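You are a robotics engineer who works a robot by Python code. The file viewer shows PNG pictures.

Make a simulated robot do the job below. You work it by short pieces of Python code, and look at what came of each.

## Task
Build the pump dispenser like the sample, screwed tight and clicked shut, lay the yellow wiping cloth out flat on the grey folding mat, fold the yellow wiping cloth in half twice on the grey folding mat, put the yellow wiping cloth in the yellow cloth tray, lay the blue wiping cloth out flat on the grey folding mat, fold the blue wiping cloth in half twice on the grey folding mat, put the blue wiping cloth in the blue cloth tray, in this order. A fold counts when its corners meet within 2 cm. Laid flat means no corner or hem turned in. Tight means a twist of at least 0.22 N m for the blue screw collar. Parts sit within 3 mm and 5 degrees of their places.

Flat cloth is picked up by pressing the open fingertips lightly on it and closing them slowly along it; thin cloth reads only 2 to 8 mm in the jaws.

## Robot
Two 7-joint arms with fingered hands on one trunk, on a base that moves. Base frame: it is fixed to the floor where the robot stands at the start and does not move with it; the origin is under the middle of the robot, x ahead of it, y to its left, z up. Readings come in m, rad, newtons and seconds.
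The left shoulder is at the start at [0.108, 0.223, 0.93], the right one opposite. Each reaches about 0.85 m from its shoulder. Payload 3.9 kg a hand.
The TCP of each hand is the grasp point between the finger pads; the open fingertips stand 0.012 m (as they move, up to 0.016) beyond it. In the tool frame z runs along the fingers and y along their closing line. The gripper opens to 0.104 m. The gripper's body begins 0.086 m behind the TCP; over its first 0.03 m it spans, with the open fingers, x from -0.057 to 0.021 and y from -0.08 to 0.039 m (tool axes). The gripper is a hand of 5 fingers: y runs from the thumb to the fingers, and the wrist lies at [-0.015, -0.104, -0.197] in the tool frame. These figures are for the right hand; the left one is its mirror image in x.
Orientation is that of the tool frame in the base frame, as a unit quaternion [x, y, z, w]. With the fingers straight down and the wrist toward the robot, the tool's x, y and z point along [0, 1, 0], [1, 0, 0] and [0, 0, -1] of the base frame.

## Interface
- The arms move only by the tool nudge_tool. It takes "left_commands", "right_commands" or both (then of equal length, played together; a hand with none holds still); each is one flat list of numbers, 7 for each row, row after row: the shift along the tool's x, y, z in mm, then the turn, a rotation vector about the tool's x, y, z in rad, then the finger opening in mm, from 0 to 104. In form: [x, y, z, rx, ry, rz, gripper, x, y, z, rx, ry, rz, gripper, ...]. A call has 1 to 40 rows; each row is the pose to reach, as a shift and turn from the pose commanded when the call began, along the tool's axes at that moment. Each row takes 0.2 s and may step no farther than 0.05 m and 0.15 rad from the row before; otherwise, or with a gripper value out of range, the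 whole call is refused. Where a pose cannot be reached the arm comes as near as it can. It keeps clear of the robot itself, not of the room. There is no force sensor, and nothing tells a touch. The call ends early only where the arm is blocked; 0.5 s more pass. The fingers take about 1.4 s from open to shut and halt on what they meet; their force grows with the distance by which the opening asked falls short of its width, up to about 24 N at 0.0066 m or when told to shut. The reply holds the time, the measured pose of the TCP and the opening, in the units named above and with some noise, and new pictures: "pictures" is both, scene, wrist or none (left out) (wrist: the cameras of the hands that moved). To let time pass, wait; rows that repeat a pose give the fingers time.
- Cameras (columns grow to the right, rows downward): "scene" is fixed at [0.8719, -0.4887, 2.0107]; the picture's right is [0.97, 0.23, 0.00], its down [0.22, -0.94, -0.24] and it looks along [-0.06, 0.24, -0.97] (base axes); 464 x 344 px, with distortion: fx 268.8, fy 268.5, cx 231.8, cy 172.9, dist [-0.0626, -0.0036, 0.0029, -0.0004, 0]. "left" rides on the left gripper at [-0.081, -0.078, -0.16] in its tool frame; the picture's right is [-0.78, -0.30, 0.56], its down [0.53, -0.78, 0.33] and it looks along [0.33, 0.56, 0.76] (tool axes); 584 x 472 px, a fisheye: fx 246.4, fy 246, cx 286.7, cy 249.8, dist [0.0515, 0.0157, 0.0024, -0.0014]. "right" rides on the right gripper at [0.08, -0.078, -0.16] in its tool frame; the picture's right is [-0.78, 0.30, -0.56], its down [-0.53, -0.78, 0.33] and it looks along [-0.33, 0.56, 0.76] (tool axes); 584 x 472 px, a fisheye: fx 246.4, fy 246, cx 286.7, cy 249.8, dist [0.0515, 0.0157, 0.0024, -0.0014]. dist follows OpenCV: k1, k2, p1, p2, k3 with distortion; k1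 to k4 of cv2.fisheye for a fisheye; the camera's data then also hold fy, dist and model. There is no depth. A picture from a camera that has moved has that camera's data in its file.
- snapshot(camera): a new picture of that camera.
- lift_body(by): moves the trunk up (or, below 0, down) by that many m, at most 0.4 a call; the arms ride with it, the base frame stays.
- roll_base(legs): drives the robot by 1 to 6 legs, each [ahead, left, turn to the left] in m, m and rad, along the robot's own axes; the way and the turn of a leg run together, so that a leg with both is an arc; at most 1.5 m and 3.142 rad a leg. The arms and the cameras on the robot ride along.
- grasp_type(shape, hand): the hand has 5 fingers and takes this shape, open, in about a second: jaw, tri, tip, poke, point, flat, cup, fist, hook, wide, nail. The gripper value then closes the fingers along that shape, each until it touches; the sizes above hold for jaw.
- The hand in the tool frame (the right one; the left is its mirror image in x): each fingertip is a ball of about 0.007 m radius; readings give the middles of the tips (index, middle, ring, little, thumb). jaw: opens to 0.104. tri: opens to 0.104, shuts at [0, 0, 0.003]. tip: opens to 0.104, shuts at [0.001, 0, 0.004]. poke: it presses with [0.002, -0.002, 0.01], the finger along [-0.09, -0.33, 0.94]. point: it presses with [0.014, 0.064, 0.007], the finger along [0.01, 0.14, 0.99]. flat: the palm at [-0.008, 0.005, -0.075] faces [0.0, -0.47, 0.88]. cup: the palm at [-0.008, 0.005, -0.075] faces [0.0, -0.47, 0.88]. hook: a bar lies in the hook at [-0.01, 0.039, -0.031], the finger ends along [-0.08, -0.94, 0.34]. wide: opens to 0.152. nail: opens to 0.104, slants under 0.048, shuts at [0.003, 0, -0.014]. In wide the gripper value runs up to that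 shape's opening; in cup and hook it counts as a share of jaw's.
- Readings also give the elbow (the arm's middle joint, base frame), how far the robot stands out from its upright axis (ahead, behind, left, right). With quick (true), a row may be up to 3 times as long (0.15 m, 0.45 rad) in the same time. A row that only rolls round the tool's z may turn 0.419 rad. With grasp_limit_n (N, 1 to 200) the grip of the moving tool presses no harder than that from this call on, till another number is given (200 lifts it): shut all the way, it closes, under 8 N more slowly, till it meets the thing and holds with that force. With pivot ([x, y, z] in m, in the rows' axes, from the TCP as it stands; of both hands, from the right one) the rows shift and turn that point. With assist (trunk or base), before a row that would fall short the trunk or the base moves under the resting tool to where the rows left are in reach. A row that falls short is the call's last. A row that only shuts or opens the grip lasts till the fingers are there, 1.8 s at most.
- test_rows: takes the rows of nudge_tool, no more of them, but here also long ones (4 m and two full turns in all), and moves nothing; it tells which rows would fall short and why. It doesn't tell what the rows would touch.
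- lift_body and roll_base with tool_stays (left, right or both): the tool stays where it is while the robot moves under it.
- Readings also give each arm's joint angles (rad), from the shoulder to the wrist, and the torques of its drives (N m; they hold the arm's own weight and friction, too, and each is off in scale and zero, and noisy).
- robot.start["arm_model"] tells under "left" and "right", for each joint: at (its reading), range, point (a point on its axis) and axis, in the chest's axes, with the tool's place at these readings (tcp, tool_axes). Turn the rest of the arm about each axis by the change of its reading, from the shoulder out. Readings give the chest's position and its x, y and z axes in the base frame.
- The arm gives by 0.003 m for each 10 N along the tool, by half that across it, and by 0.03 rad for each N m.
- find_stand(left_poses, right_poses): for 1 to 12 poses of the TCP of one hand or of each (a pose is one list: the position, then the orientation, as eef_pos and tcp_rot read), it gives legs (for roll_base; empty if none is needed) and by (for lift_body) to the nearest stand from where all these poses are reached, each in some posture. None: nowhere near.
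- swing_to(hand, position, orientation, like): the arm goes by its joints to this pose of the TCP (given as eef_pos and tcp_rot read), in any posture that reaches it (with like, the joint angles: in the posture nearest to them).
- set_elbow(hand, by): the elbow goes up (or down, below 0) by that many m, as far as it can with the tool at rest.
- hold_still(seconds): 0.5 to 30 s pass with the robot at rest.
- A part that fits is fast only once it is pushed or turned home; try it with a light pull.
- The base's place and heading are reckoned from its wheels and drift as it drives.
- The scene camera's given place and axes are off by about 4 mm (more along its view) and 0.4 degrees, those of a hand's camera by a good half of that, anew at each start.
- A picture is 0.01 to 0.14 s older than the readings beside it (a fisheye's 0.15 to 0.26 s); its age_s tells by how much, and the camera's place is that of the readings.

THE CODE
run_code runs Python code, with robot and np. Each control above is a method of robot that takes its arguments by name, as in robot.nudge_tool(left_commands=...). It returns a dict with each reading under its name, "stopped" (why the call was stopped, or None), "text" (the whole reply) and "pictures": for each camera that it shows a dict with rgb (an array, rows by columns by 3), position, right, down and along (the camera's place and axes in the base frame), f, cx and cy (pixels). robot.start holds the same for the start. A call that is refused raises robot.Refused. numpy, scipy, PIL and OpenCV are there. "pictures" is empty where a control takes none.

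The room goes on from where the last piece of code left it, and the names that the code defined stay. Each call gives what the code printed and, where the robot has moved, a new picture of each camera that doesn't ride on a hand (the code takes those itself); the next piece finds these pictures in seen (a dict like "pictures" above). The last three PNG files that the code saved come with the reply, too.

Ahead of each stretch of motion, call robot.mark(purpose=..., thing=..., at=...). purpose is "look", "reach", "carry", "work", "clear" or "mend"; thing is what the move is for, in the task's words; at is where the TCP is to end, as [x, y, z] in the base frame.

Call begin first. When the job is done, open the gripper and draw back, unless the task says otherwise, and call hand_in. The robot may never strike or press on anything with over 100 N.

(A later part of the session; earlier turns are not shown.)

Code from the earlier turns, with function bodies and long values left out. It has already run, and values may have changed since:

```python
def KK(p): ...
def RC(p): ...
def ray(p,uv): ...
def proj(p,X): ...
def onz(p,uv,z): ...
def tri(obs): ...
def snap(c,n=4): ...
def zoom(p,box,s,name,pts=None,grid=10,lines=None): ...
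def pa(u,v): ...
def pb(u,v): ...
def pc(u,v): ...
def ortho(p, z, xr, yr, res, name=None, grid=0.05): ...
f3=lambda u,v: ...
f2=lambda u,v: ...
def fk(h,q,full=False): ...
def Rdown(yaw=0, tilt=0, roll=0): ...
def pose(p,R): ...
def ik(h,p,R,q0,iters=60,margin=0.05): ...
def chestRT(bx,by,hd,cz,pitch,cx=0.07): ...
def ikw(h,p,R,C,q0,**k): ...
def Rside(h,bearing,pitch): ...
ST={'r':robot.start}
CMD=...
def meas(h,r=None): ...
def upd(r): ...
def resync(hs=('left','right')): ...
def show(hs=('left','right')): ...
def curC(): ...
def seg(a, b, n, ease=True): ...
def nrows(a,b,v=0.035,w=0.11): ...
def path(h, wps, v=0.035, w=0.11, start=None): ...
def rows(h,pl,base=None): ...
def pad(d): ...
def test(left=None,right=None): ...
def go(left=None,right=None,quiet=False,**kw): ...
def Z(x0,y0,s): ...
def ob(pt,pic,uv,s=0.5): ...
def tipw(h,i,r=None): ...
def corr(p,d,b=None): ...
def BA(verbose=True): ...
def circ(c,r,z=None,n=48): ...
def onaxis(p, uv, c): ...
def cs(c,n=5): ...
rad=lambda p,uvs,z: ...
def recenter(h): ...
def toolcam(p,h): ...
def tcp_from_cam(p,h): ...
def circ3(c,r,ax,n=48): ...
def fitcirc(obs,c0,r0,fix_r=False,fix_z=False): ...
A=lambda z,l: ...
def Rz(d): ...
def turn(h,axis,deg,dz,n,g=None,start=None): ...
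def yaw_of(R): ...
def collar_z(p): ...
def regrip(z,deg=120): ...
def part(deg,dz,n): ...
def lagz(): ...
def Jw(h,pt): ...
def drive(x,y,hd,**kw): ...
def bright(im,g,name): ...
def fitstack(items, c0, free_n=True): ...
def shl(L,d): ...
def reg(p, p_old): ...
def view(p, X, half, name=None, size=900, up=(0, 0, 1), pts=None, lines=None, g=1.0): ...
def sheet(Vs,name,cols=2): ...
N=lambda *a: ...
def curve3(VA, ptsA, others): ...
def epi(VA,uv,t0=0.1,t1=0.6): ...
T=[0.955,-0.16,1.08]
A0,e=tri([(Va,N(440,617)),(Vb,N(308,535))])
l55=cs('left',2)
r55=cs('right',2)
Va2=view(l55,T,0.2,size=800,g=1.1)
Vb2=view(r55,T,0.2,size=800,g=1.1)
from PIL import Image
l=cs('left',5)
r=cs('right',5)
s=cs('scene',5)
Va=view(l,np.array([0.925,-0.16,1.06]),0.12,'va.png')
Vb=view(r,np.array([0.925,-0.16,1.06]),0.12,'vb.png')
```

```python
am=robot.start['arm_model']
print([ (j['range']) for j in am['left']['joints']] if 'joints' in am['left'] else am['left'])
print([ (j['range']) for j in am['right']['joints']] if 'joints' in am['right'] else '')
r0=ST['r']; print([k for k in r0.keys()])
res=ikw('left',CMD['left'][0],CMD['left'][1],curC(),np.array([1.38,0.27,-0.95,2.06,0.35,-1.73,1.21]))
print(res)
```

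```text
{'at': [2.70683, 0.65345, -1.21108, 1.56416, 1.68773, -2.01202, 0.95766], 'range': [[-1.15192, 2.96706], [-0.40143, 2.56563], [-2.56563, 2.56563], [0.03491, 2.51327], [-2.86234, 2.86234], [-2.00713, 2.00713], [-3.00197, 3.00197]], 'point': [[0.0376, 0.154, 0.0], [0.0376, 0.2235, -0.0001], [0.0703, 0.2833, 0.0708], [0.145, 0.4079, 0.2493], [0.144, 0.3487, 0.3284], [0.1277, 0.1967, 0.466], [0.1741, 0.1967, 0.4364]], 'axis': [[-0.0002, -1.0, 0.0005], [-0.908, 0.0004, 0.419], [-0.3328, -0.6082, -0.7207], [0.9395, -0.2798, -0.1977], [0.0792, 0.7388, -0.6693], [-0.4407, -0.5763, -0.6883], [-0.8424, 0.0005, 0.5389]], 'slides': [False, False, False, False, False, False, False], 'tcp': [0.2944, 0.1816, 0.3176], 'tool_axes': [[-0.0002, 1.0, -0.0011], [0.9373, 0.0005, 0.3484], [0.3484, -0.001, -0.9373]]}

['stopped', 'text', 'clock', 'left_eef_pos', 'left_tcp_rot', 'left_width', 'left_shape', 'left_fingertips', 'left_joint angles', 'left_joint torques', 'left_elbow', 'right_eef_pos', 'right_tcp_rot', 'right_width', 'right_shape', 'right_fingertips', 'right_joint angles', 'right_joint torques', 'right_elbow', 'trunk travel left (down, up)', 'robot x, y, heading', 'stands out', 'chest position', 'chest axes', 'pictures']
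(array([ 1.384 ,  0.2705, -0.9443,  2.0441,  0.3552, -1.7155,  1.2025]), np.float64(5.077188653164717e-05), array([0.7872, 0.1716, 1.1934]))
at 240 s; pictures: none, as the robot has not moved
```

```python
qL=np.array(ST['r']['left_joint angles']); qR=np.array(ST['r']['right_joint angles'])
print(am['right']['range'])
C=curC()
for pos in [(0.955,-0.14,1.27),(0.97,-0.18,1.25),(1.0,-0.14,1.25)]:
  for tilt,roll in [(35,-14),(15,-14)]:
    q=qL.copy()
    for yaw in [0,20,40,60,80]:
        q,e,el=ikw('left',np.array(pos),Rdown(yaw,tilt,roll),C,q)
        print('L',pos,tilt,yaw,np.round(q,2),round(e,4),np.round(el,2))
q=qR.copy()
for b in [85,60,45,30,15,0,-15]:
    q,e,el=ikw('right',np.array([0.90,-0.185,1.05]),Rside('right',b,15),C,q)
    print('R',b,np.round(q,2),round(e,4),np.round(el,2))
```

```text
[[-1.15192, 2.96706], [-0.40143, 2.56563], [-2.56563, 2.56563], [0.03491, 2.51327], [-2.86234, 2.86234], [-2.00713, 2.00713], [-3.00197, 3.00197]]
L (0.955, -0.14, 1.27) 35 0 [ 1.39  0.27 -0.95  2.04  0.36 -1.71  1.2 ] 0.0001 [0.79 0.17 1.19]
L (0.955, -0.14, 1.27) 35 20 [ 1.78  0.21 -1.37  1.92  0.53 -1.93  1.72] 0.0 [0.79 0.15 1.31]
L (0.955, -0.14, 1.27) 35 40 [ 2.15  0.   -1.76  1.67  0.98 -1.96  2.15] 0.0 [0.75 0.08 1.42]
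L (0.955, -0.14, 1.27) 35 60 [ 2.33 -0.27 -2.05  1.34  1.41 -1.94  2.29] 0.0003 [ 0.7  -0.    1.45]
L (0.955, -0.14, 1.27) 35 80 [ 2.37 -0.35 -2.23  1.17  1.69 -1.96  2.35] 0.0423 [ 0.69 -0.03  1.45]
L (0.955, -0.14, 1.27) 15 0 [ 1.46  0.18 -0.81  1.81  0.67 -1.86  1.15] 0.0 [0.79 0.15 1.22]
L (0.955, -0.14, 1.27) 15 20 [ 1.75  0.2  -1.18  1.73  0.82 -1.92  1.64] 0.0 [0.79 0.15 1.31]
L (0.955, -0.14, 1.27) 15 40 [ 2.05  0.09 -1.54  1.56  1.13 -1.92  2.04] 0.0 [0.76 0.11 1.39]
L (0.955, -0.14, 1.27) 15 60 [ 2.22 -0.09 -1.8   1.3   1.43 -1.95  2.26] 0.0001 [0.73 0.05 1.43]
L (0.955, -0.14, 1.27) 15 80 [ 2.33 -0.34 -2.16  0.95  1.83 -1.96  2.33] 0.0002 [ 0.7  -0.03  1.44]
L (0.97, -0.18, 1.25) 35 0 [ 1.37  0.18 -1.02  1.94  0.27 -1.66  1.24] 0.0 [0.79 0.14 1.19]
L (0.97, -0.18, 1.25) 35 20 [ 1.58  0.06 -1.26  1.78  0.28 -1.96  1.56] 0.0001 [0.8  0.1  1.25]
L (0.97, -0.18, 1.25) 35 40 [ 2.1  -0.12 -1.79  1.51  0.96 -1.92  2.14] 0.0 [0.75 0.04 1.4 ]
L (0.97, -0.18, 1.25) 35 60 [ 2.21 -0.35 -2.01  1.18  1.31 -1.96  2.24] 0.008 [ 0.72 -0.03  1.41]
L (0.97, -0.18, 1.25) 35 80 [ 2.28 -0.35 -2.16  1.13  1.58 -1.96  2.36] 0.0699 [ 0.71 -0.03  1.43]
L (0.97, -0.18, 1.25) 15 0 [ 1.45  0.1  -0.88  1.71  0.6  -1.79  1.17] 0.0 [0.8  0.12 1.21]
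L (0.97, -0.18, 1.25) 15 20 [ 1.63  0.05 -1.11  1.62  0.62 -1.94  1.56] 0.0001 [0.8  0.1  1.27]
L (0.97, -0.18, 1.25) 15 40 [ 1.93 -0.03 -1.48  1.42  0.98 -1.96  1.99] 0.0 [0.78 0.07 1.36]
L (0.97, -0.18, 1.25) 15 60 [ 2.14 -0.23 -1.8   1.12  1.37 -1.94  2.23] 0.0003 [0.74 0.01 1.41]
L (0.97, -0.18, 1.25) 15 80 [ 2.23 -0.35 -2.05  0.92  1.7  -1.96  2.38] 0.0256 [ 0.71 -0.03  1.42]
L (1.0, -0.14, 1.25) 35 0 [ 1.35  0.29 -0.97  1.92  0.32 -1.56  1.17] 0.0001 [0.78 0.18 1.18]
L (1.0, -0.14, 1.25) 35 20 [ 1.42  0.11 -1.07  1.8   0.11 -1.89  1.34] 0.0 [0.8  0.12 1.2 ]
L (1.0, -0.14, 1.25) 35 40 [ 1.1  -0.35 -0.7   1.55 -0.76 -1.95  0.93] 0.0 [ 0.75 -0.02  1.12]
L (1.0, -0.14, 1.25) 35 60 [ 1.13 -0.35 -0.72  1.36 -0.91 -1.96  1.1 ] 0.0548 [ 0.75 -0.03  1.12]
L (1.0, -0.14, 1.25) 35 80 [ 1.12 -0.35 -0.66  1.22 -1.08 -1.96  1.19] 0.1175 [ 0.75 -0.02  1.12]
L (1.0, -0.14, 1.25) 15 0 [ 1.44  0.2  -0.85  1.68  0.64 -1.71  1.09] 0.0 [0.79 0.15 1.21]
L (1.0, -0.14, 1.25) 15 20 [ 1.5   0.09 -0.95  1.61  0.47 -1.94  1.36] 0.0 [0.8  0.11 1.23]
L (1.0, -0.14, 1.25) 15 40 [ 1.85  0.06 -1.4   1.43  0.85 -1.95  1.87] 0.0 [0.79 0.1  1.33]
L (1.0, -0.14, 1.25) 15 60 [ 2.07 -0.12 -1.75  1.15  1.24 -1.94  2.16] 0.0 [0.75 0.04 1.39]
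L (1.0, -0.14, 1.25) 15 80 [ 2.17 -0.35 -2.1   0.78  1.63 -1.96  2.25] 0.0062 [ 0.73 -0.03  1.4 ]
R 85 [ 1.44  1.02 -1.97  2.1  -0.82 -0.37 -2.72] 0.0001 [ 0.65 -0.61  1.21]
R 60 [ 1.51  0.82 -2.14  2.3  -0.42 -1.15 -2.94] 0.0002 [ 0.7  -0.57  1.22]
R 45 [ 1.44  0.64 -2.08  2.33 -0.28 -1.6  -2.95] 0.0 [ 0.73 -0.53  1.2 ]
R 30 [ 1.34  0.46 -1.97  2.27 -0.16 -1.96 -2.95] 0.0015 [ 0.76 -0.48  1.17]
R 15 [ 1.27  0.45 -1.85  2.14 -0.12 -1.96 -2.95] 0.0557 [ 0.75 -0.47  1.14]
R 0 [ 1.14  0.41 -1.72  1.97 -0.16 -1.96 -2.95] 0.1088 [ 0.74 -0.46  1.11]
R -15 [ 0.56 -0.21 -1.09  1.12 -1.07 -1.96 -2.95] 0.1507 [ 0.64 -0.26  0.98]
at 240 s; pictures: none, as the robot has not moved
```

```python
L=path('left',[((0.96,-0.14,1.265),Rdown(55,24,-14),0,12)])
R=path('right',[((0.895,-0.265,1.065),Rside('right',50,15),42,12)])
t=test(L,R)
print(t if not isinstance(t,dict) else t['text'])
```

```text
every row is in reach
left fingertips at the last pose, as now bent (base frame): [[0.974, -0.142, 1.265], [0.95, -0.139, 1.259], [0.91, -0.14, 1.315], [0.898, -0.135, 1.316], [0.964, -0.141, 1.263]]
right fingertips at the last pose, as now bent (base frame): [[0.92, -0.278, 1.073], [0.917, -0.281, 1.056], [0.85, -0.306, 1.056], [0.844, -0.313, 1.046], [0.874, -0.244, 1.064]]
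every row is in reach
left fingertips at the last pose, as now bent (base frame): [[0.974, -0.142, 1.265], [0.95, -0.139, 1.259], [0.91, -0.14, 1.315], [0.898, -0.135, 1.316], [0.964, -0.141, 1.263]]
right fingertips at the last pose, as now bent (base frame): [[0.92, -0.278, 1.073], [0.917, -0.281, 1.056], [0.85, -0.306, 1.056], [0.844, -0.313, 1.046], [0.874, -0.244, 1.064]]
at 240 s; pictures: scene
```

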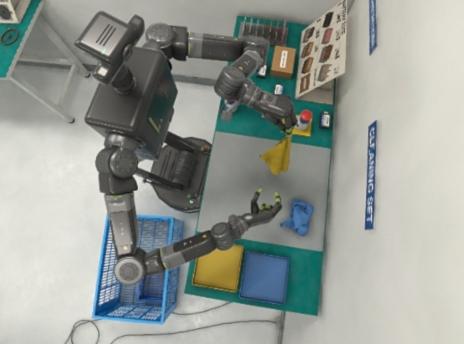

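```python
robot.mark(purpose='reach',thing='corner of the yellow wiping cloth',at=[0.935,-0.205,1.05])
go(L,R)
l=cs('left',2); r=cs('right',2); s=cs('scene',2)
X=np.array([0.94,-0.20,1.06])
Va=view(l,X,0.10,'va.png'); Vb=view(r,X,0.10,'vb.png'); Vs=view(s,X,0.15,'vs.png',up=(1,0,0))
```

```text
left [ 0.9587 -0.1394  1.2628] err mm [-1.3  0.6 -2.2] rot [ 0.002 -0.007 -0.003] w 0.0002 q [ 2.15 -0.09 -1.76  1.41  1.21 -2.02  2.23] tau [13.87, 4.71, 4.96, -2.38, -1.01, -0.3, 0.09] elb [0.7454, 0.0519, 1.4137]
right [ 0.8936 -0.2645  1.0669] err mm [-1.4  0.5  1.9] rot [-0.003 -0.002  0.005] w 0.0411 q [-0.11 -0.03  0.02  2.42 -2.86  0.97 -1.98] tau [5.7, 0.97, 0.65, 5.87, 0.19, -1.12, 0.05] elb [0.4497, -0.3338, 0.9162]
t 243.3 base [0.4604, -0.1194, -0.011] chest [0.4298, -0.1209, 1.2424]
at 244 s; pictures: scene, va.png, vb.png, vs.png
```

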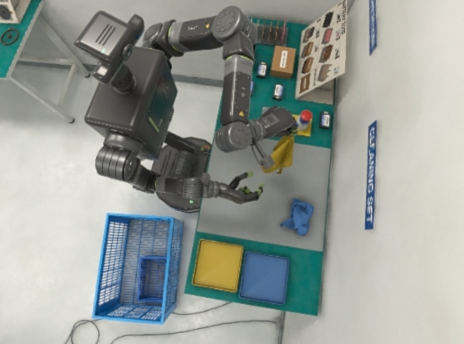

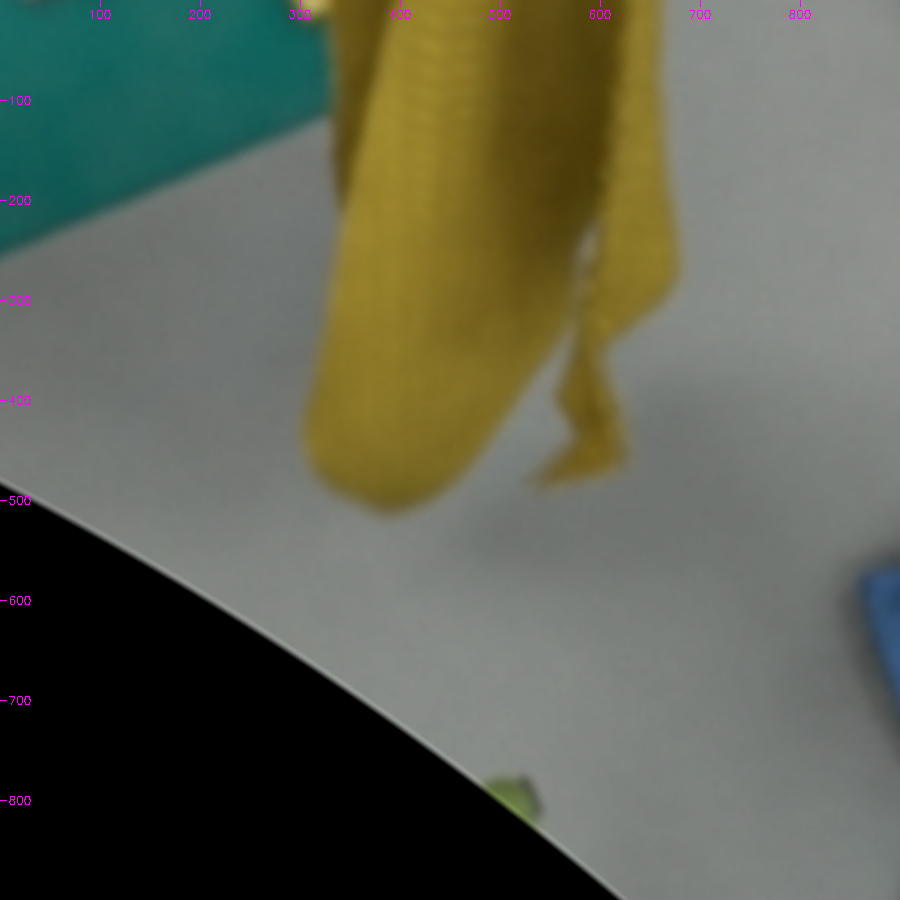

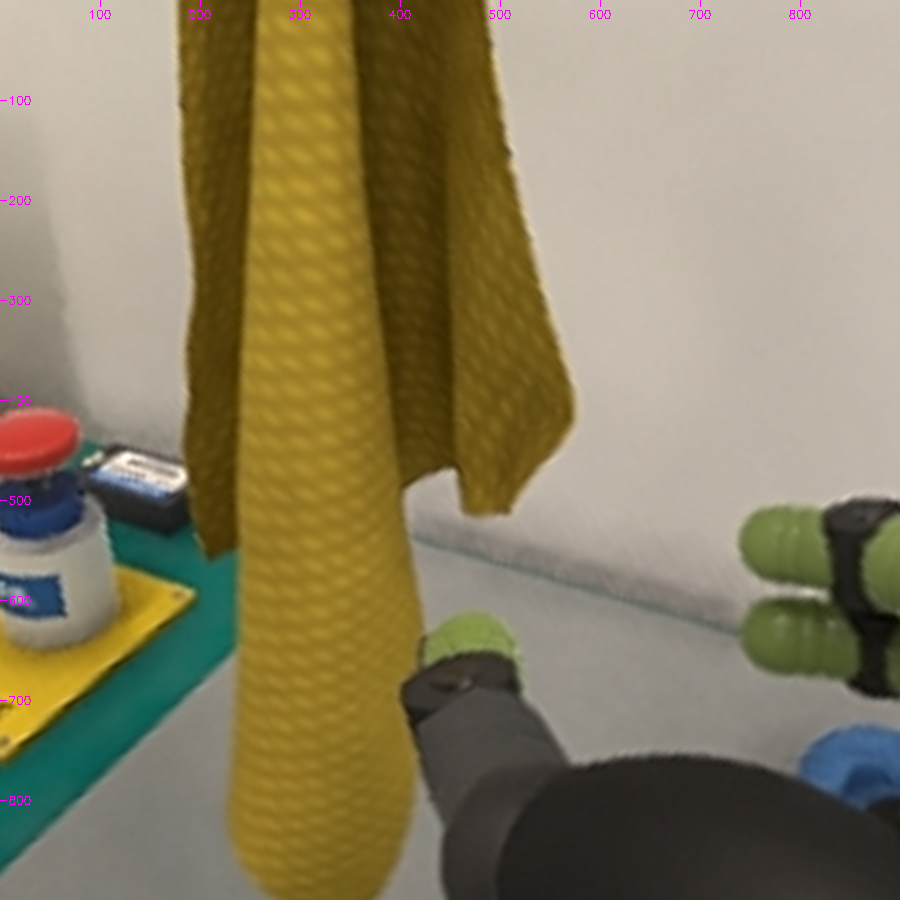

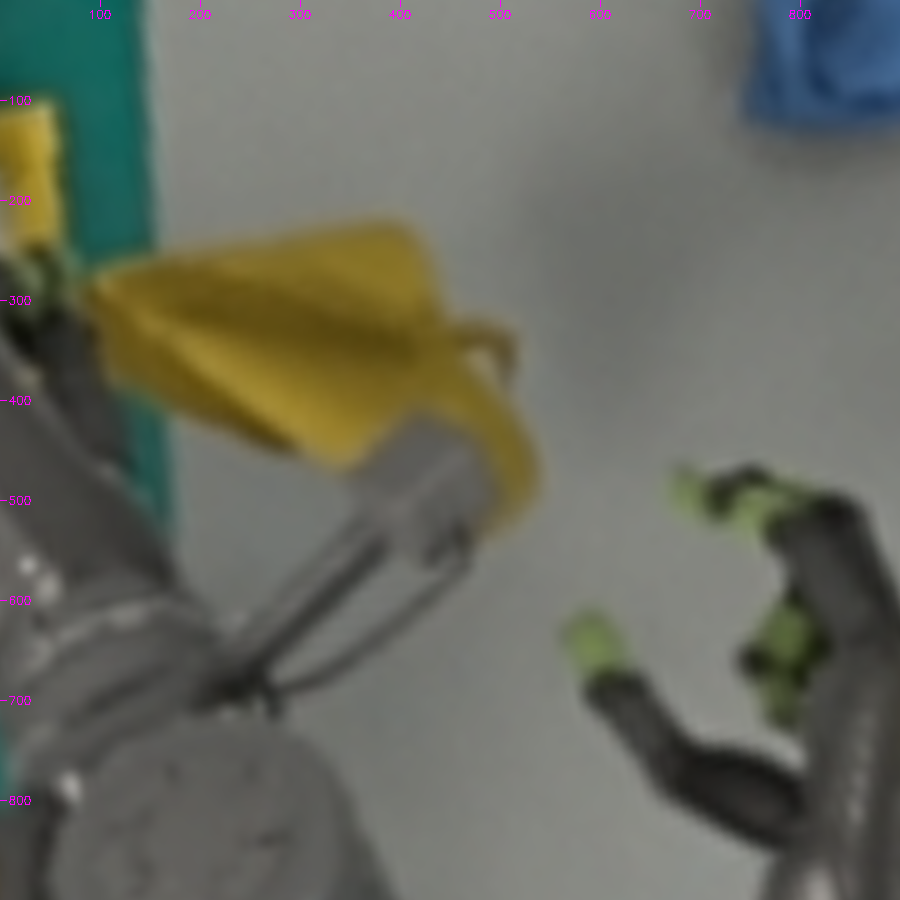

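```python
l=cs('left',4); r=cs('right',4)
X=np.array([0.948,-0.205,1.055])
Va=view(l,X,0.05,'va.png',g=1.3); Vb=view(r,X,0.05,'vb.png',g=1.5)
print(Va['position'],Vb['position'])
```

```text
[ 0.9098 -0.2779  1.3902] [ 0.7489 -0.3172  1.1872]
at 245 s; pictures: va.png, vb.png
```

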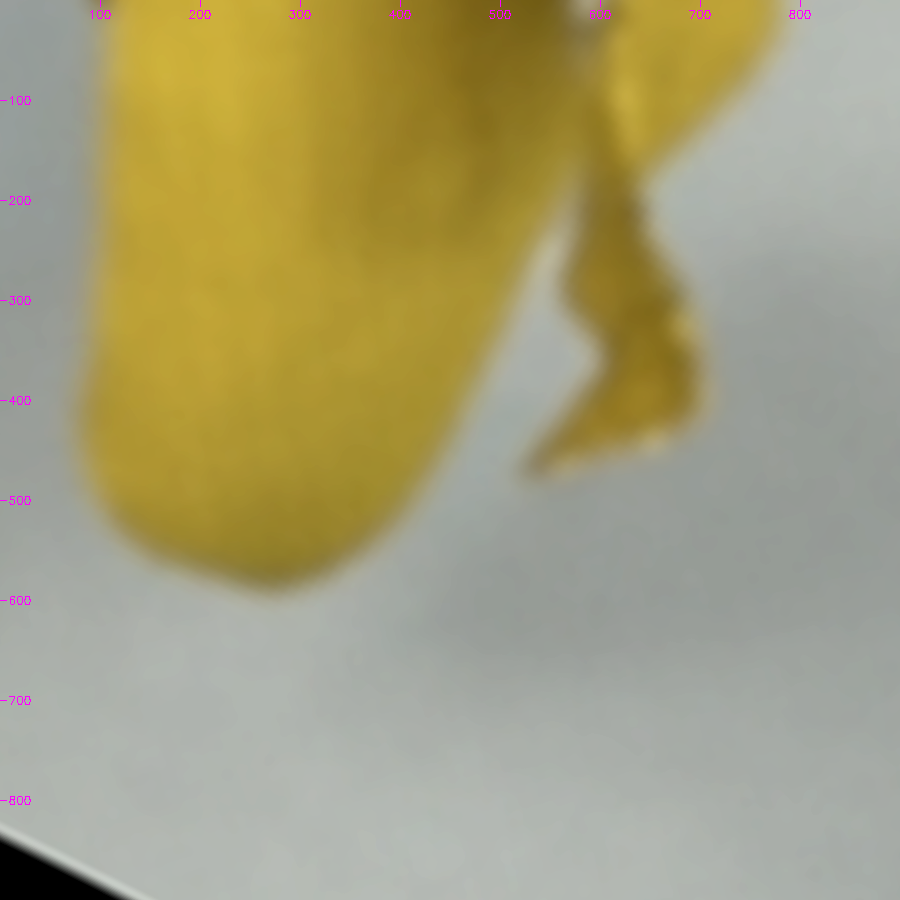

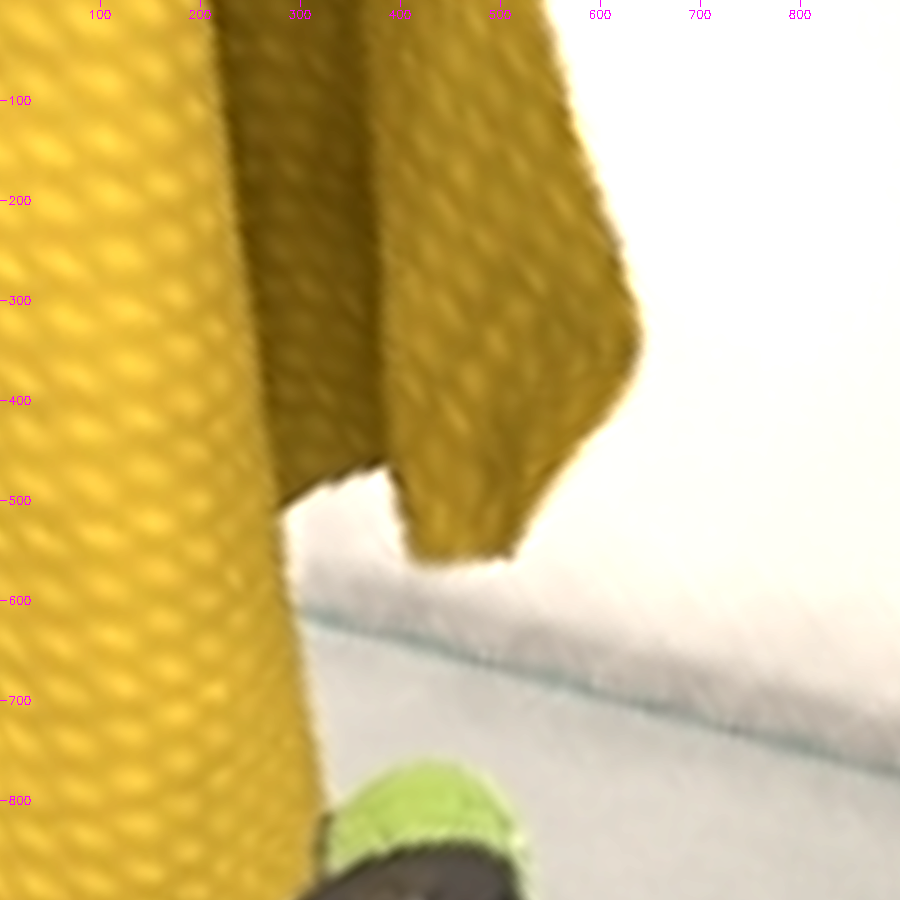

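```python
def epiline(VA,uv,VB,t0=0.25,t1=0.45):
    o=VA['position']; d=ray(VA,uv)
    if isinstance(d,tuple): o,d=d
    return [o+d*t for t in np.linspace(t0,t1,21)]
print(ray(Va,(522,472)))
from PIL import ImageDraw
def drawepi(VA,uvs,VB,name,t0=0.25,t1=0.45):
    im=Image.fromarray(VB['rgb'].astype(np.uint8)); d=ImageDraw.Draw(im)
    cols=['red','blue','lime','cyan','magenta','white','orange']
    for k,uv in enumerate(uvs):
        P=epiline(VA,uv,VB,t0,t1); pp=[tuple(np.array(proj(VB,p)).ravel()[:2]) for p in P]
        d.line(pp,fill=cols[k%7],width=1)
        for p,q in zip(P[::2],pp[::2]): d.text(q,'%.3f'%p[2],fill=cols[k%7])
    im.save(name)
drawepi(Va,[(522,472),(700,400),(565,285),(600,80),(785,10)],Vb,'vb.png')
```

```text
[[ 0.128   0.1942 -0.9726]]
Traceback (most recent call last):
  File "code107", line 16, in <module>
    drawepi(Va,[(522,472),(700,400),(565,285),(600,80),(785,10)],Vb,'vb.png')
    ~~~~~~~^^^^^^^^^^^^^^^^^^^^^^^^^^^^^^^^^^^^^^^^^^^^^^^^^^^^^^^^^^^^^^^^^^
  File "code107", line 14, in drawepi
    for p,q in zip(P[::2],pp[::2]): d.text(q,'%.3f'%p[2],fill=cols[k%7])
                                                    ~^^^
IndexError: index 2 is out of bounds for axis 0 with size 1
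at 245 s; pictures: none, as the robot has not moved
```

```python
def epiline(VA,uv,VB,t0=0.25,t1=0.45):
    o=np.array(VA['position']); d=np.array(ray(VA,uv)).ravel()
    return [o+d*t for t in np.linspace(t0,t1,21)]
drawepi(Va,[(522,472),(700,400),(565,285),(600,80),(785,10)],Vb,'vb.png')
```

```text
at 245 s; pictures: vb.png
```

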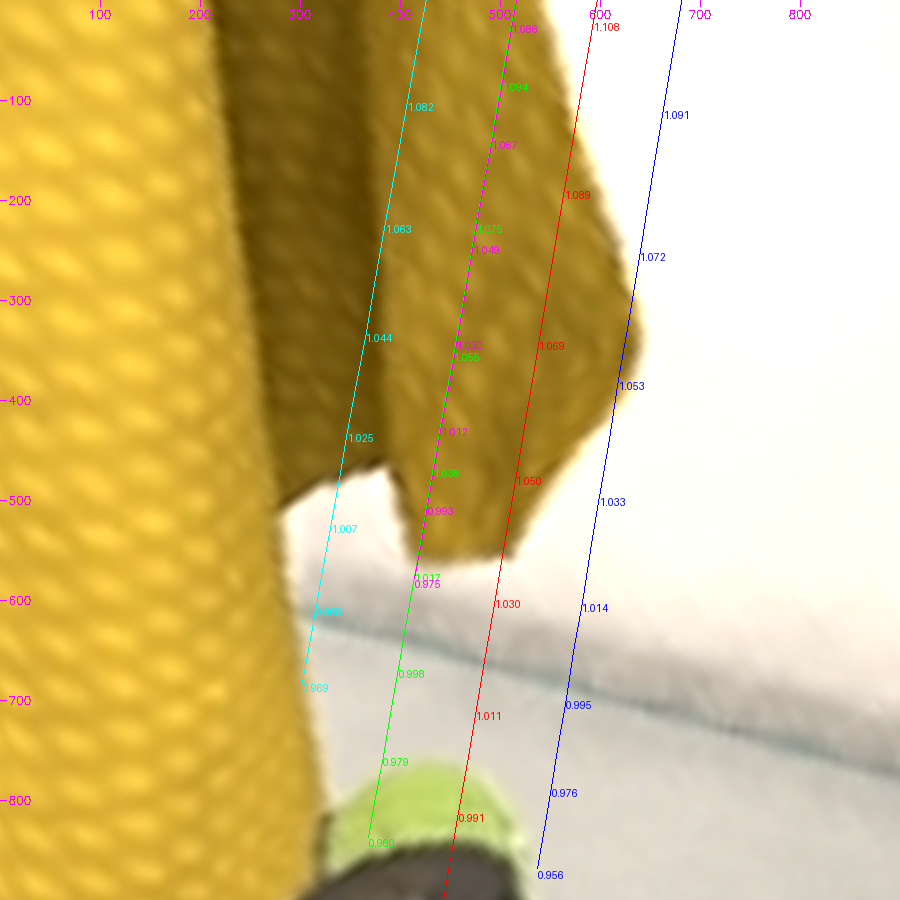

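```python
for nm,a,b in [('tip',(520,473),(511,557)),('bendAD',(702,400),(641,340)),('AB1',(565,285),(412,560)),('AD2',(683,300),(600,190)),('AD3',(640,180),(548,20)),('ABm',(605,355),(470,562)),('f1',(785,10),(385,465))]:
    print(nm,tri([(Va,a),(Vb,b)]))
print(meas('left')[0])
for i in (0,1,4): print(tipw('right',i))
```

```text
tip (array([ 0.9562, -0.2079,  1.0374]), [array([3.7, 3.1]), array([-4.8, -0.8])])
bendAD (array([ 0.975 , -0.2145,  1.0591]), [array([5.5, 4.9]), array([-6.8, -1.1])])
AB1 (array([ 0.9745, -0.1848,  1.0193]), [array([-2.3, -1.8]), array([2.7, 0.5])])
AD2 (array([ 0.9752, -0.208 ,  1.0768]), [array([9.3, 8. ]), array([-11.1,  -1.9])])
AD3 (array([ 0.9737, -0.2005,  1.0966]), [array([17.7, 14.7]), array([-20.1,  -3.8])])
ABm (array([ 0.9737, -0.1949,  1.0224]), [array([-8.1, -6.5]), array([9.9, 1.6])])
f1 (array([ 1.0202, -0.1571,  1.0017]), [array([-22.7, -16.9]), array([24.3,  3.6])])
[ 0.9587 -0.1394  1.2628]
[ 0.9193 -0.2773  1.0745]
[ 0.9163 -0.2808  1.0574]
[ 0.8727 -0.244   1.0664]
at 245 s; pictures: none, as the robot has not moved
```

```python
Rg=Rside('right',50,21); P=np.array([0.975,-0.199,1.041]); tg=P-0.003*Rg[:,2]
R=path('right',[(tg-0.035*Rg[:,2],Rg,40,4),(tg,Rg,40,4)])
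go(None,R)
l=cs('left',2); r=cs('right',2)
Va=view(l,P,0.06,'va.png',g=1.3); Vb=view(r,P,0.06,'vb.png',g=1.3)
for i in (0,1,4): print(tipw('right',i))
```

```text
right [ 0.9023 -0.2573  1.0647] err mm [-70.9 -56.2  22.6] rot [ 0.065 -0.063  0.006] w 0.0411 q [-0.08 -0.14  0.05  2.39 -2.85  1.01 -2.1 ] tau [5.59, -0.15, -0.32, 6.47, 0.3, -1.08, 0.06] elb [0.4635, -0.2979, 0.9201]
t 246.2 base [0.4604, -0.1194, -0.011] chest [0.4297, -0.1211, 1.2425]
[ 0.9281 -0.27    1.0724]
[ 0.925  -0.2737  1.0552]
[ 0.8813 -0.2368  1.064 ]
at 247 s; pictures: scene, va.png, vb.png
```

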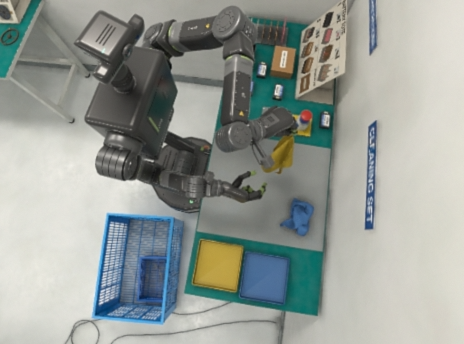

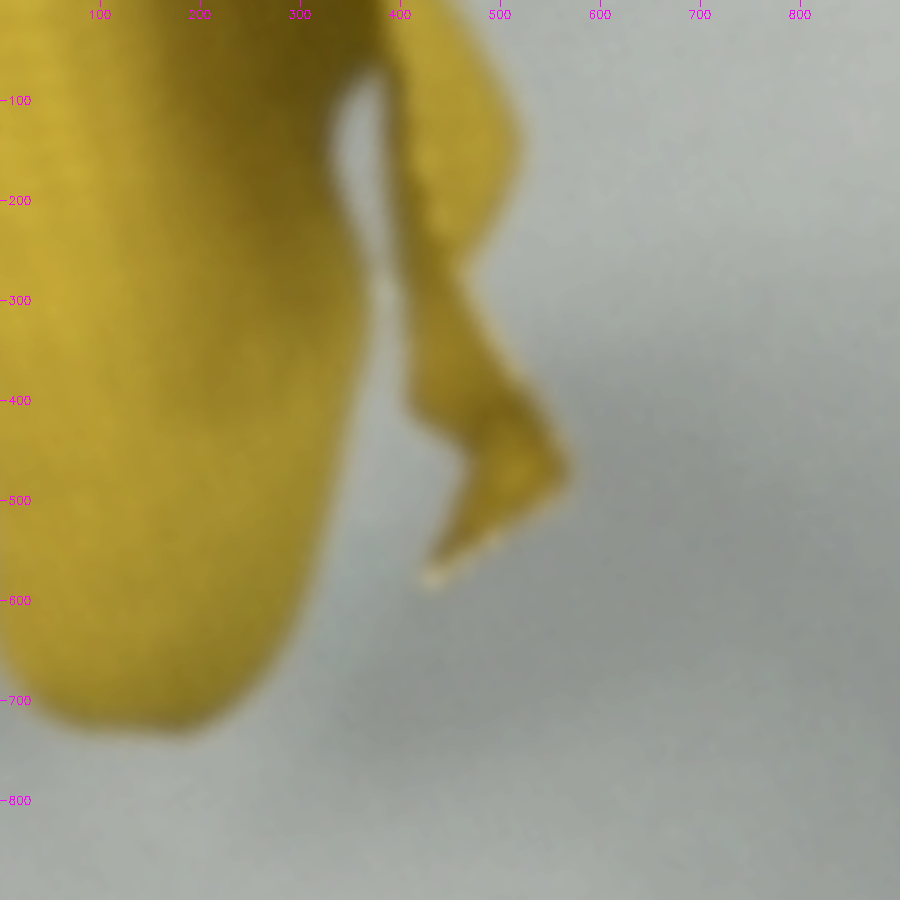

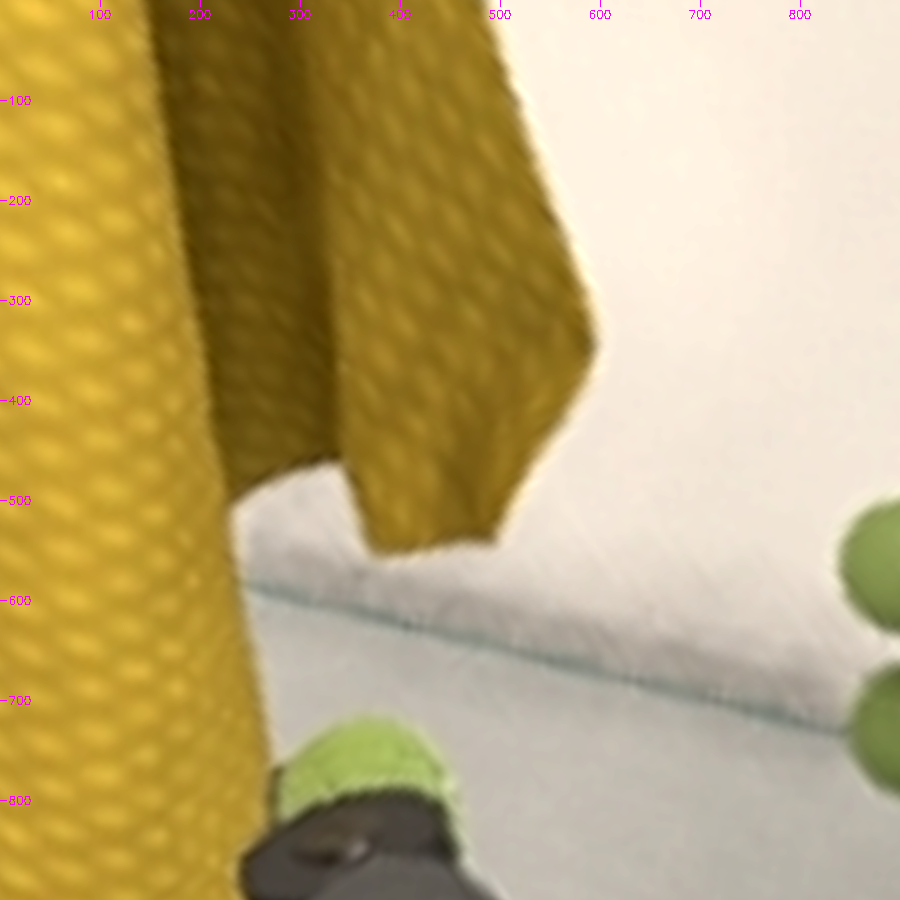

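```python
print(ST['r']['stopped']); print(ST['r']['text'])
```

```text
None
clock: 246.2
left_eef_pos: [0.9586, -0.1396, 1.2627]
left_tcp_rot: [0.317, 0.917, 0.163, 0.179]
left_width: 0.0002
left_shape: tri
left_fingertips: [[-0.0112, 0.0063, 0.0063], [0.0088, -0.005, 0.0017], [0.0239, -0.004, -0.0663], [0.0368, -0.0061, -0.0705], [-0.0039, 0.0022, 0.0024]]
left_joint angles: [2.149, -0.091, -1.759, 1.41, 1.211, -2.018, 2.232]
left_joint torques: [14.41, 4.64, 4.62, -2.78, -0.9, -0.38, 0.11]
left_elbow: [0.7454, 0.0519, 1.4137]
right_eef_pos: [0.9023, -0.2573, 1.0647]
right_tcp_rot: [0.721, 0.341, 0.547, -0.254]
right_width: 0.0411
right_shape: tri
right_fingertips: [[0.009, 0.028, 0.0044], [-0.0088, 0.0279, 0.0044], [-0.0251, -0.0064, -0.0566], [-0.0364, -0.0074, -0.0623], [0.0002, -0.0292, 0.0024]]
right_joint angles: [-0.075, -0.143, 0.051, 2.389, -2.854, 1.009, -2.101]
right_joint torques: [5.59, -0.15, -0.32, 6.47, 0.3, -1.08, 0.06]
right_elbow: [0.4635, -0.2979, 0.9201]
right hand out of reach, approached as far as the arm can: row 1 (row 1: the arm would meet the robot's body; short by 0.004 m and 0.0 rad)
right joints allow a turn about the tool's z of: [0.0, -2.269]
trunk travel left (down, up): [-0.357, 0.034]
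robot x, y, heading: [0.4604, -0.1194, -0.011]
stands out: [0.526, 0.329, 0.281, 0.286]
chest position: [0.4297, -0.1211, 1.2425]
chest axes: [[1.0, -0.0075, -0.0055], [0.0075, 1.0, 0.0011], [0.0055, -0.0011, 1.0]]
at 247 s; pictures: none, as the robot has not moved
```

```python
resync()
print(CMD['right'][0])
for b,pit in [(55,21),(60,21),(65,21),(70,21),(60,10),(60,30)]:
    Rg=Rside('right',b,pit); tg=P-0.003*Rg[:,2]
    R=path('right',[(tg-0.04*Rg[:,2],Rg,40,5),(tg,Rg,40,4)])
    t=robot.test_rows(right_commands=R) if False else None
    print(b,pit); test(None,R)
```

```text
[ 0.9023 -0.2573  1.0647]
55 21
right hand would fall short: row 1, 2, 3, 4, 5, 6, 7, 8, 9 (row 1: the arm would meet the robot's body; short by 0.008 m and 0.017 rad; another posture of the arm reaches the last pose; with assist the robot looks for a place from which the rows are in reach)
right fingertips at the last pose, as now bent (base frame): [[1.001, -0.213, 1.048], [0.997, -0.218, 1.031], [0.933, -0.248, 1.038], [0.927, -0.256, 1.03], [0.952, -0.183, 1.04]]
60 21
every row is in reach
right fingertips at the last pose, as now bent (base frame): [[1.002, -0.211, 1.048], [0.999, -0.216, 1.031], [0.937, -0.252, 1.038], [0.932, -0.26, 1.03], [0.951, -0.186, 1.04]]
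65 21
every row is in reach
right fingertips at the last pose, as now bent (base frame): [[1.003, -0.208, 1.048], [1.0, -0.214, 1.031], [0.942, -0.255, 1.038], [0.937, -0.263, 1.03], [0.949, -0.188, 1.04]]
70 21
every row is in reach
right fingertips at the last pose, as now bent (base frame): [[1.003, -0.206, 1.048], [1.001, -0.212, 1.031], [0.947, -0.258, 1.038], [0.943, -0.266, 1.03], [0.948, -0.19, 1.04]]
60 10
every row is in reach
right fingertips at the last pose, as now bent (base frame): [[1.001, -0.212, 1.049], [1.0, -0.215, 1.031], [0.938, -0.251, 1.026], [0.933, -0.257, 1.016], [0.951, -0.186, 1.04]]
60 30
right hand would fall short: row 1, 2, 3, 4, 5, 6, 7, 8, 9 (row 1: the arm would meet the robot's body; short by 0.009 m and 0.052 rad; another posture of the arm reaches the last pose; with assist the robot looks for a place from which the rows are in reach)
right fingertips at the last pose, as now bent (base frame): [[1.003, -0.21, 1.047], [0.998, -0.217, 1.032], [0.938, -0.252, 1.048], [0.931, -0.26, 1.041], [0.951, -0.185, 1.04]]
at 247 s; pictures: scene
```

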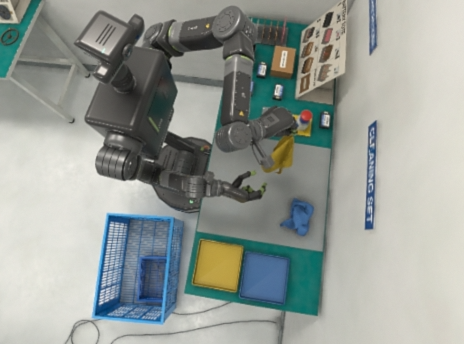

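```python
for nm,a,b in [('tip',(428,582),(495,543)),('bendAD',(572,475),(598,345)),('AB1',(408,405),(372,555))]:
    print(nm,tri([(Va,a),(Vb,b)]))
Rg=Rside('right',62,18); tg=P-0.003*Rg[:,2]
R=path('right',[(tg-0.04*Rg[:,2],Rg,40,5),(tg,Rg,40,4),((0.97,-0.27,1.11),Rside('right',85,35),0,7),((0.96,-0.36,1.16),Rdown(0,20,20),0,14)])
L=path('left',[(None,None,0,9),((0.96,-0.125,1.22),Rdown(30,22,-16),0,7),((0.96,-0.115,1.16),Rdown(0,20,-20),0,14)])
test(L,R)
```

```text
tip (array([ 0.962 , -0.2112,  1.0376]), [array([5. , 2.9]), array([-5.9, -1. ])])
bendAD (array([ 0.9819, -0.216 ,  1.0578]), [array([5.4, 3.3]), array([-6.2, -1. ])])
AB1 (array([ 0.979 , -0.1846,  1.0174]), [array([-0.7, -0.4]), array([0.8, 0.1])])
every row is in reach
left fingertips at the last pose, as now bent (base frame): [[0.967, -0.129, 1.162], [0.957, -0.108, 1.156], [0.938, -0.07, 1.21], [0.936, -0.057, 1.21], [0.963, -0.12, 1.16]]
right fingertips at the last pose, as now bent (base frame): [[0.987, -0.351, 1.168], [0.989, -0.368, 1.162], [0.939, -0.404, 1.198], [0.937, -0.416, 1.199], [0.934, -0.36, 1.147]]
at 247 s; pictures: scene
```

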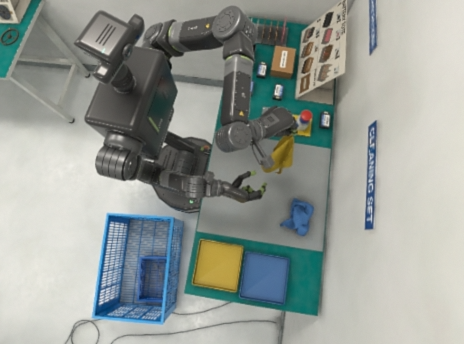

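```python
P=np.array([0.978,-0.200,1.040]); Rg=Rside('right',62,18); tg=P-0.003*Rg[:,2]
R=path('right',[(tg-0.04*Rg[:,2],Rg,44,5),(tg,Rg,44,4)])
go(None,R)
l=cs('left',2); r=cs('right',2)
Va=view(l,P,0.06,'va.png',g=1.3); Vb=view(r,P,0.06,'vb.png',g=1.3)
for i in (0,1,4): print(tipw('right',i))
```

```text
right [ 0.977  -0.2031  1.041 ] err mm [ 0.3 -0.6  0.1] rot [ 0.002  0.006 -0.006] w 0.0424 q [ 0.2   0.2  -0.23  2.05 -2.78  0.86 -1.82] tau [9.13, 2.2, 2.59, 6.54, 0.13, -1.23, 0.0] elb [0.5483, -0.4055, 0.9302]
t 249.3 base [0.4604, -0.1194, -0.011] chest [0.4307, -0.1199, 1.2435]
[ 1.0054 -0.2114  1.0476]
[ 1.0031 -0.2164  1.031 ]
[ 0.9521 -0.1862  1.04  ]
at 249 s; pictures: scene, va.png, vb.png
```

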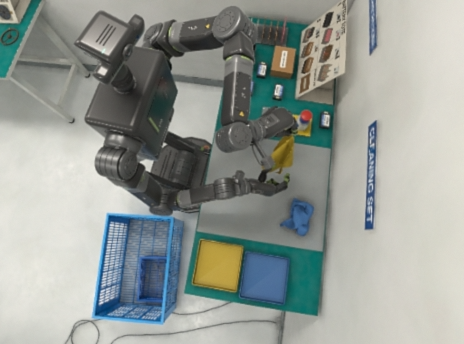

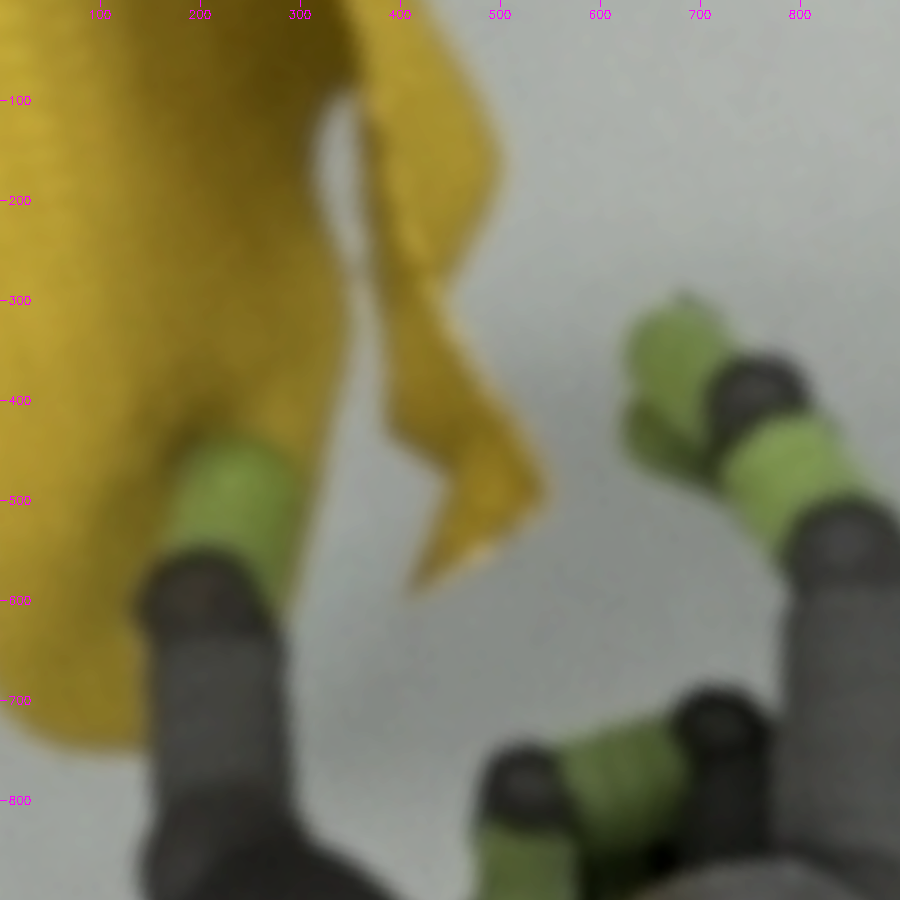

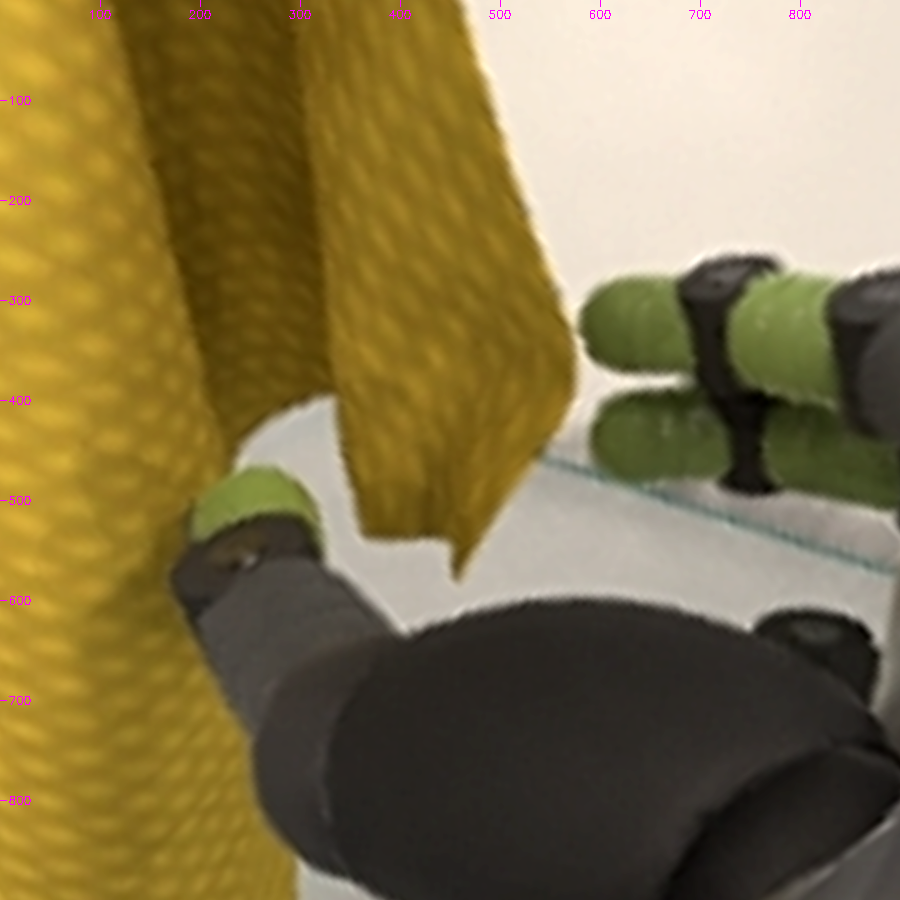

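```python
R=path('right',[(None,None,0,1),(None,None,0,4)])
go(None,R,grasp_limit_n=8)
l=cs('left',2); r=cs('right',2)
Va=view(l,P,0.06,'va.png',g=1.3); Vb=view(r,P,0.06,'vb.png',g=1.3)
print(ST['r']['right_fingertips'])
```

```text
right [ 0.9769 -0.2034  1.041 ] err mm [ 0.2 -0.9  0.1] rot [ 0.002  0.006 -0.006] w 0.0 q [ 0.2   0.2  -0.22  2.05 -2.78  0.86 -1.82] tau [9.81, 1.41, 2.52, 6.41, 0.09, -1.13, 0.01] elb [0.5504, -0.4048, 0.9283]
t 252.1 base [0.4604, -0.1194, -0.011] chest [0.4307, -0.1199, 1.2435]
[[0.0088, 0.001, 0.005], [-0.0059, 0.0031, 0.0052], [-0.0253, -0.0075, -0.062], [-0.0362, -0.0068, -0.0664], [0.0, -0.0084, 0.0037]]
at 252 s; pictures: scene, va.png, vb.png
```

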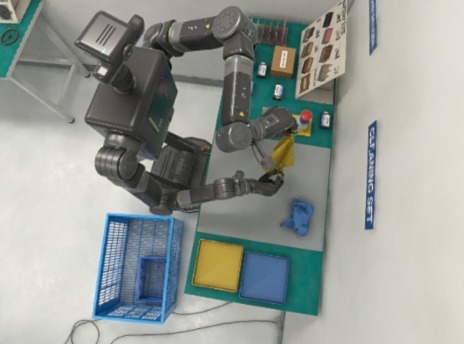

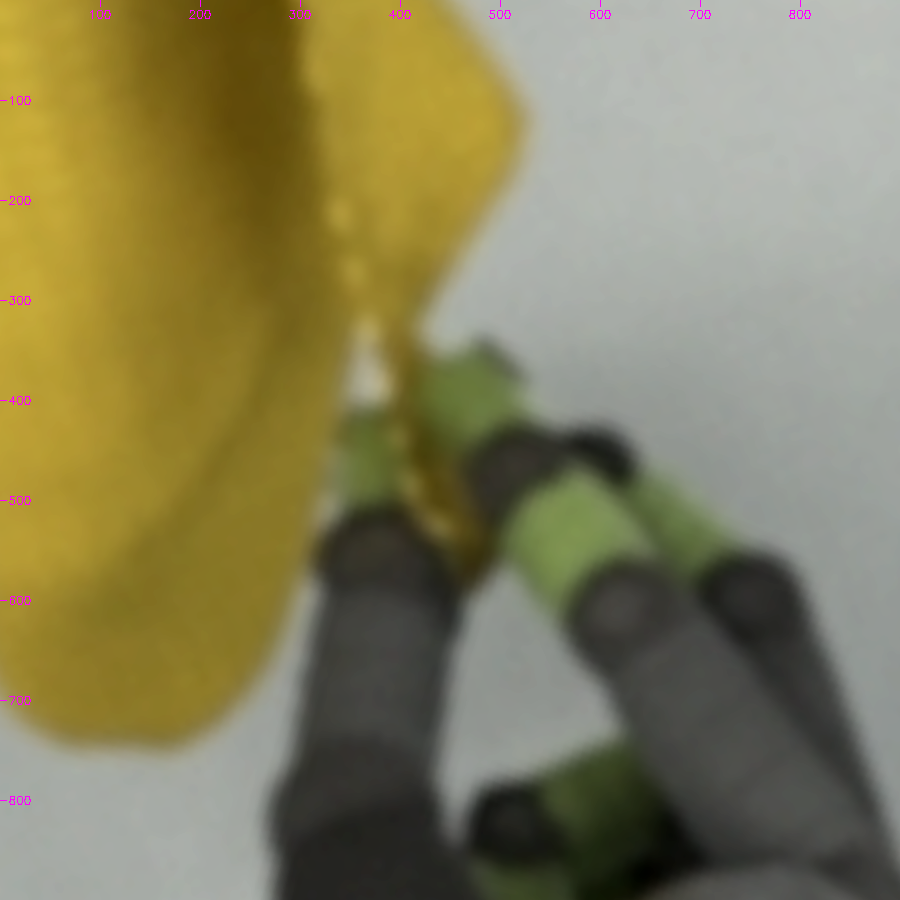

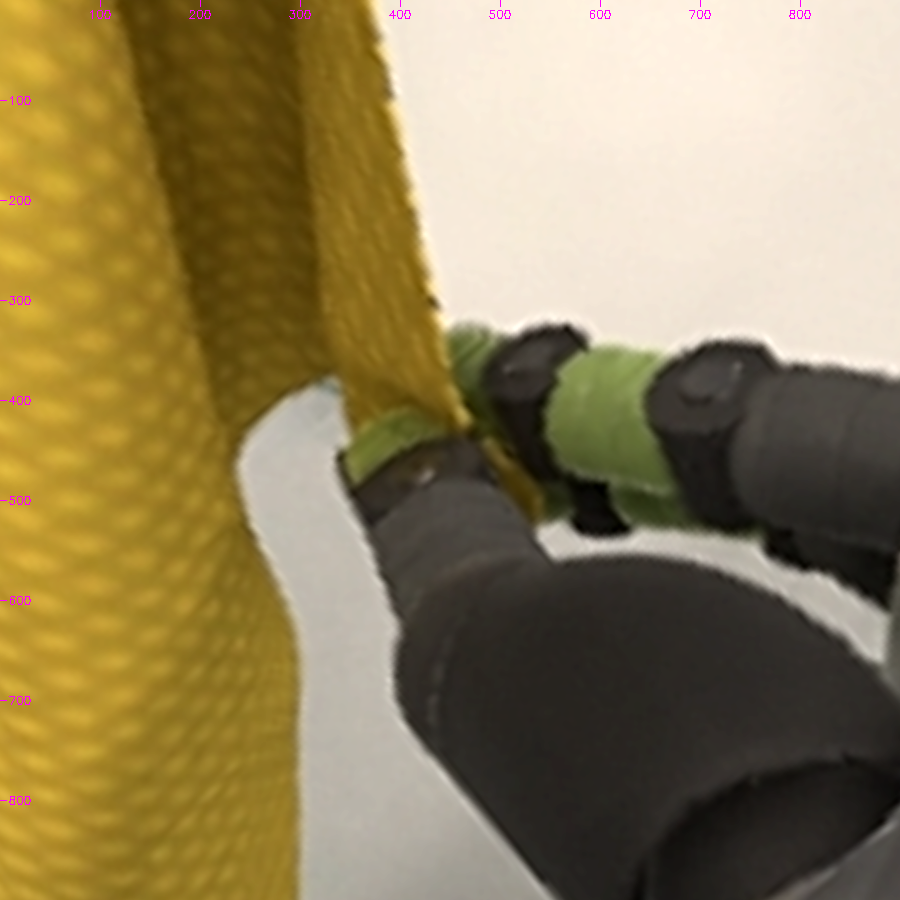

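```python
R1=path('right',[((0.97,-0.275,1.10),Rside('right',85,38),0,7),((0.97,-0.352,1.15),Rdown(0,20,10),0,13)])
L1=path('left',[((0.965,-0.13,1.225),Rdown(32,22,-15),0,7),((0.97,-0.122,1.15),Rdown(0,20,-15),0,13)])
test(L1,R1)
C=curC()
for x,z in [(1.02,1.05),(0.9,0.93),(0.76,0.825)]:
  for tl in (15,30):
    print(x,z,tl,[np.round(v,2) for v in ikw('left',np.array([x,-0.122,z]),Rdown(0,tl,-15),C,np.array([1.38,0.27,-0.95,2.06,0.35,-1.73,1.21]))])
```

```text
every row is in reach
left fingertips at the last pose, as now bent (base frame): [[0.978, -0.136, 1.151], [0.967, -0.115, 1.146], [0.947, -0.082, 1.204], [0.944, -0.069, 1.205], [0.973, -0.127, 1.15]]
right fingertips at the last pose, as now bent (base frame): [[0.972, -0.344, 1.147], [0.975, -0.358, 1.144], [0.944, -0.388, 1.2], [0.943, -0.4, 1.203], [0.964, -0.352, 1.143]]
1.02 1.05 15 [array([ 1.06,  0.36, -1.04,  1.76,  0.4 , -1.34,  1.18]), np.float64(0.0), array([0.75, 0.2 , 1.1 ])]
1.02 1.05 30 [array([ 0.99,  0.42, -1.13,  1.86,  0.07, -1.22,  1.32]), np.float64(0.0), array([0.73, 0.22, 1.08])]
0.9 0.93 15 [array([ 0.77,  0.48, -1.26,  2.05,  0.05, -1.36,  1.46]), np.float64(0.0), array([0.68, 0.23, 1.03])]
0.9 0.93 30 [array([ 0.72,  0.5 , -1.4 ,  2.07, -0.35, -1.3 ,  1.59]), np.float64(0.0), array([0.67, 0.24, 1.02])]
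0.76 0.825 15 [array([ 0.55,  0.51, -1.63,  2.13, -0.41, -1.43,  1.77]), np.float64(0.0), array([0.62, 0.25, 0.99])]
0.76 0.825 30 [array([ 0.52,  0.49, -1.77,  2.04, -0.78, -1.47,  1.88]), np.float64(0.0), array([0.62, 0.24, 0.98])]
at 252 s; pictures: scene
```

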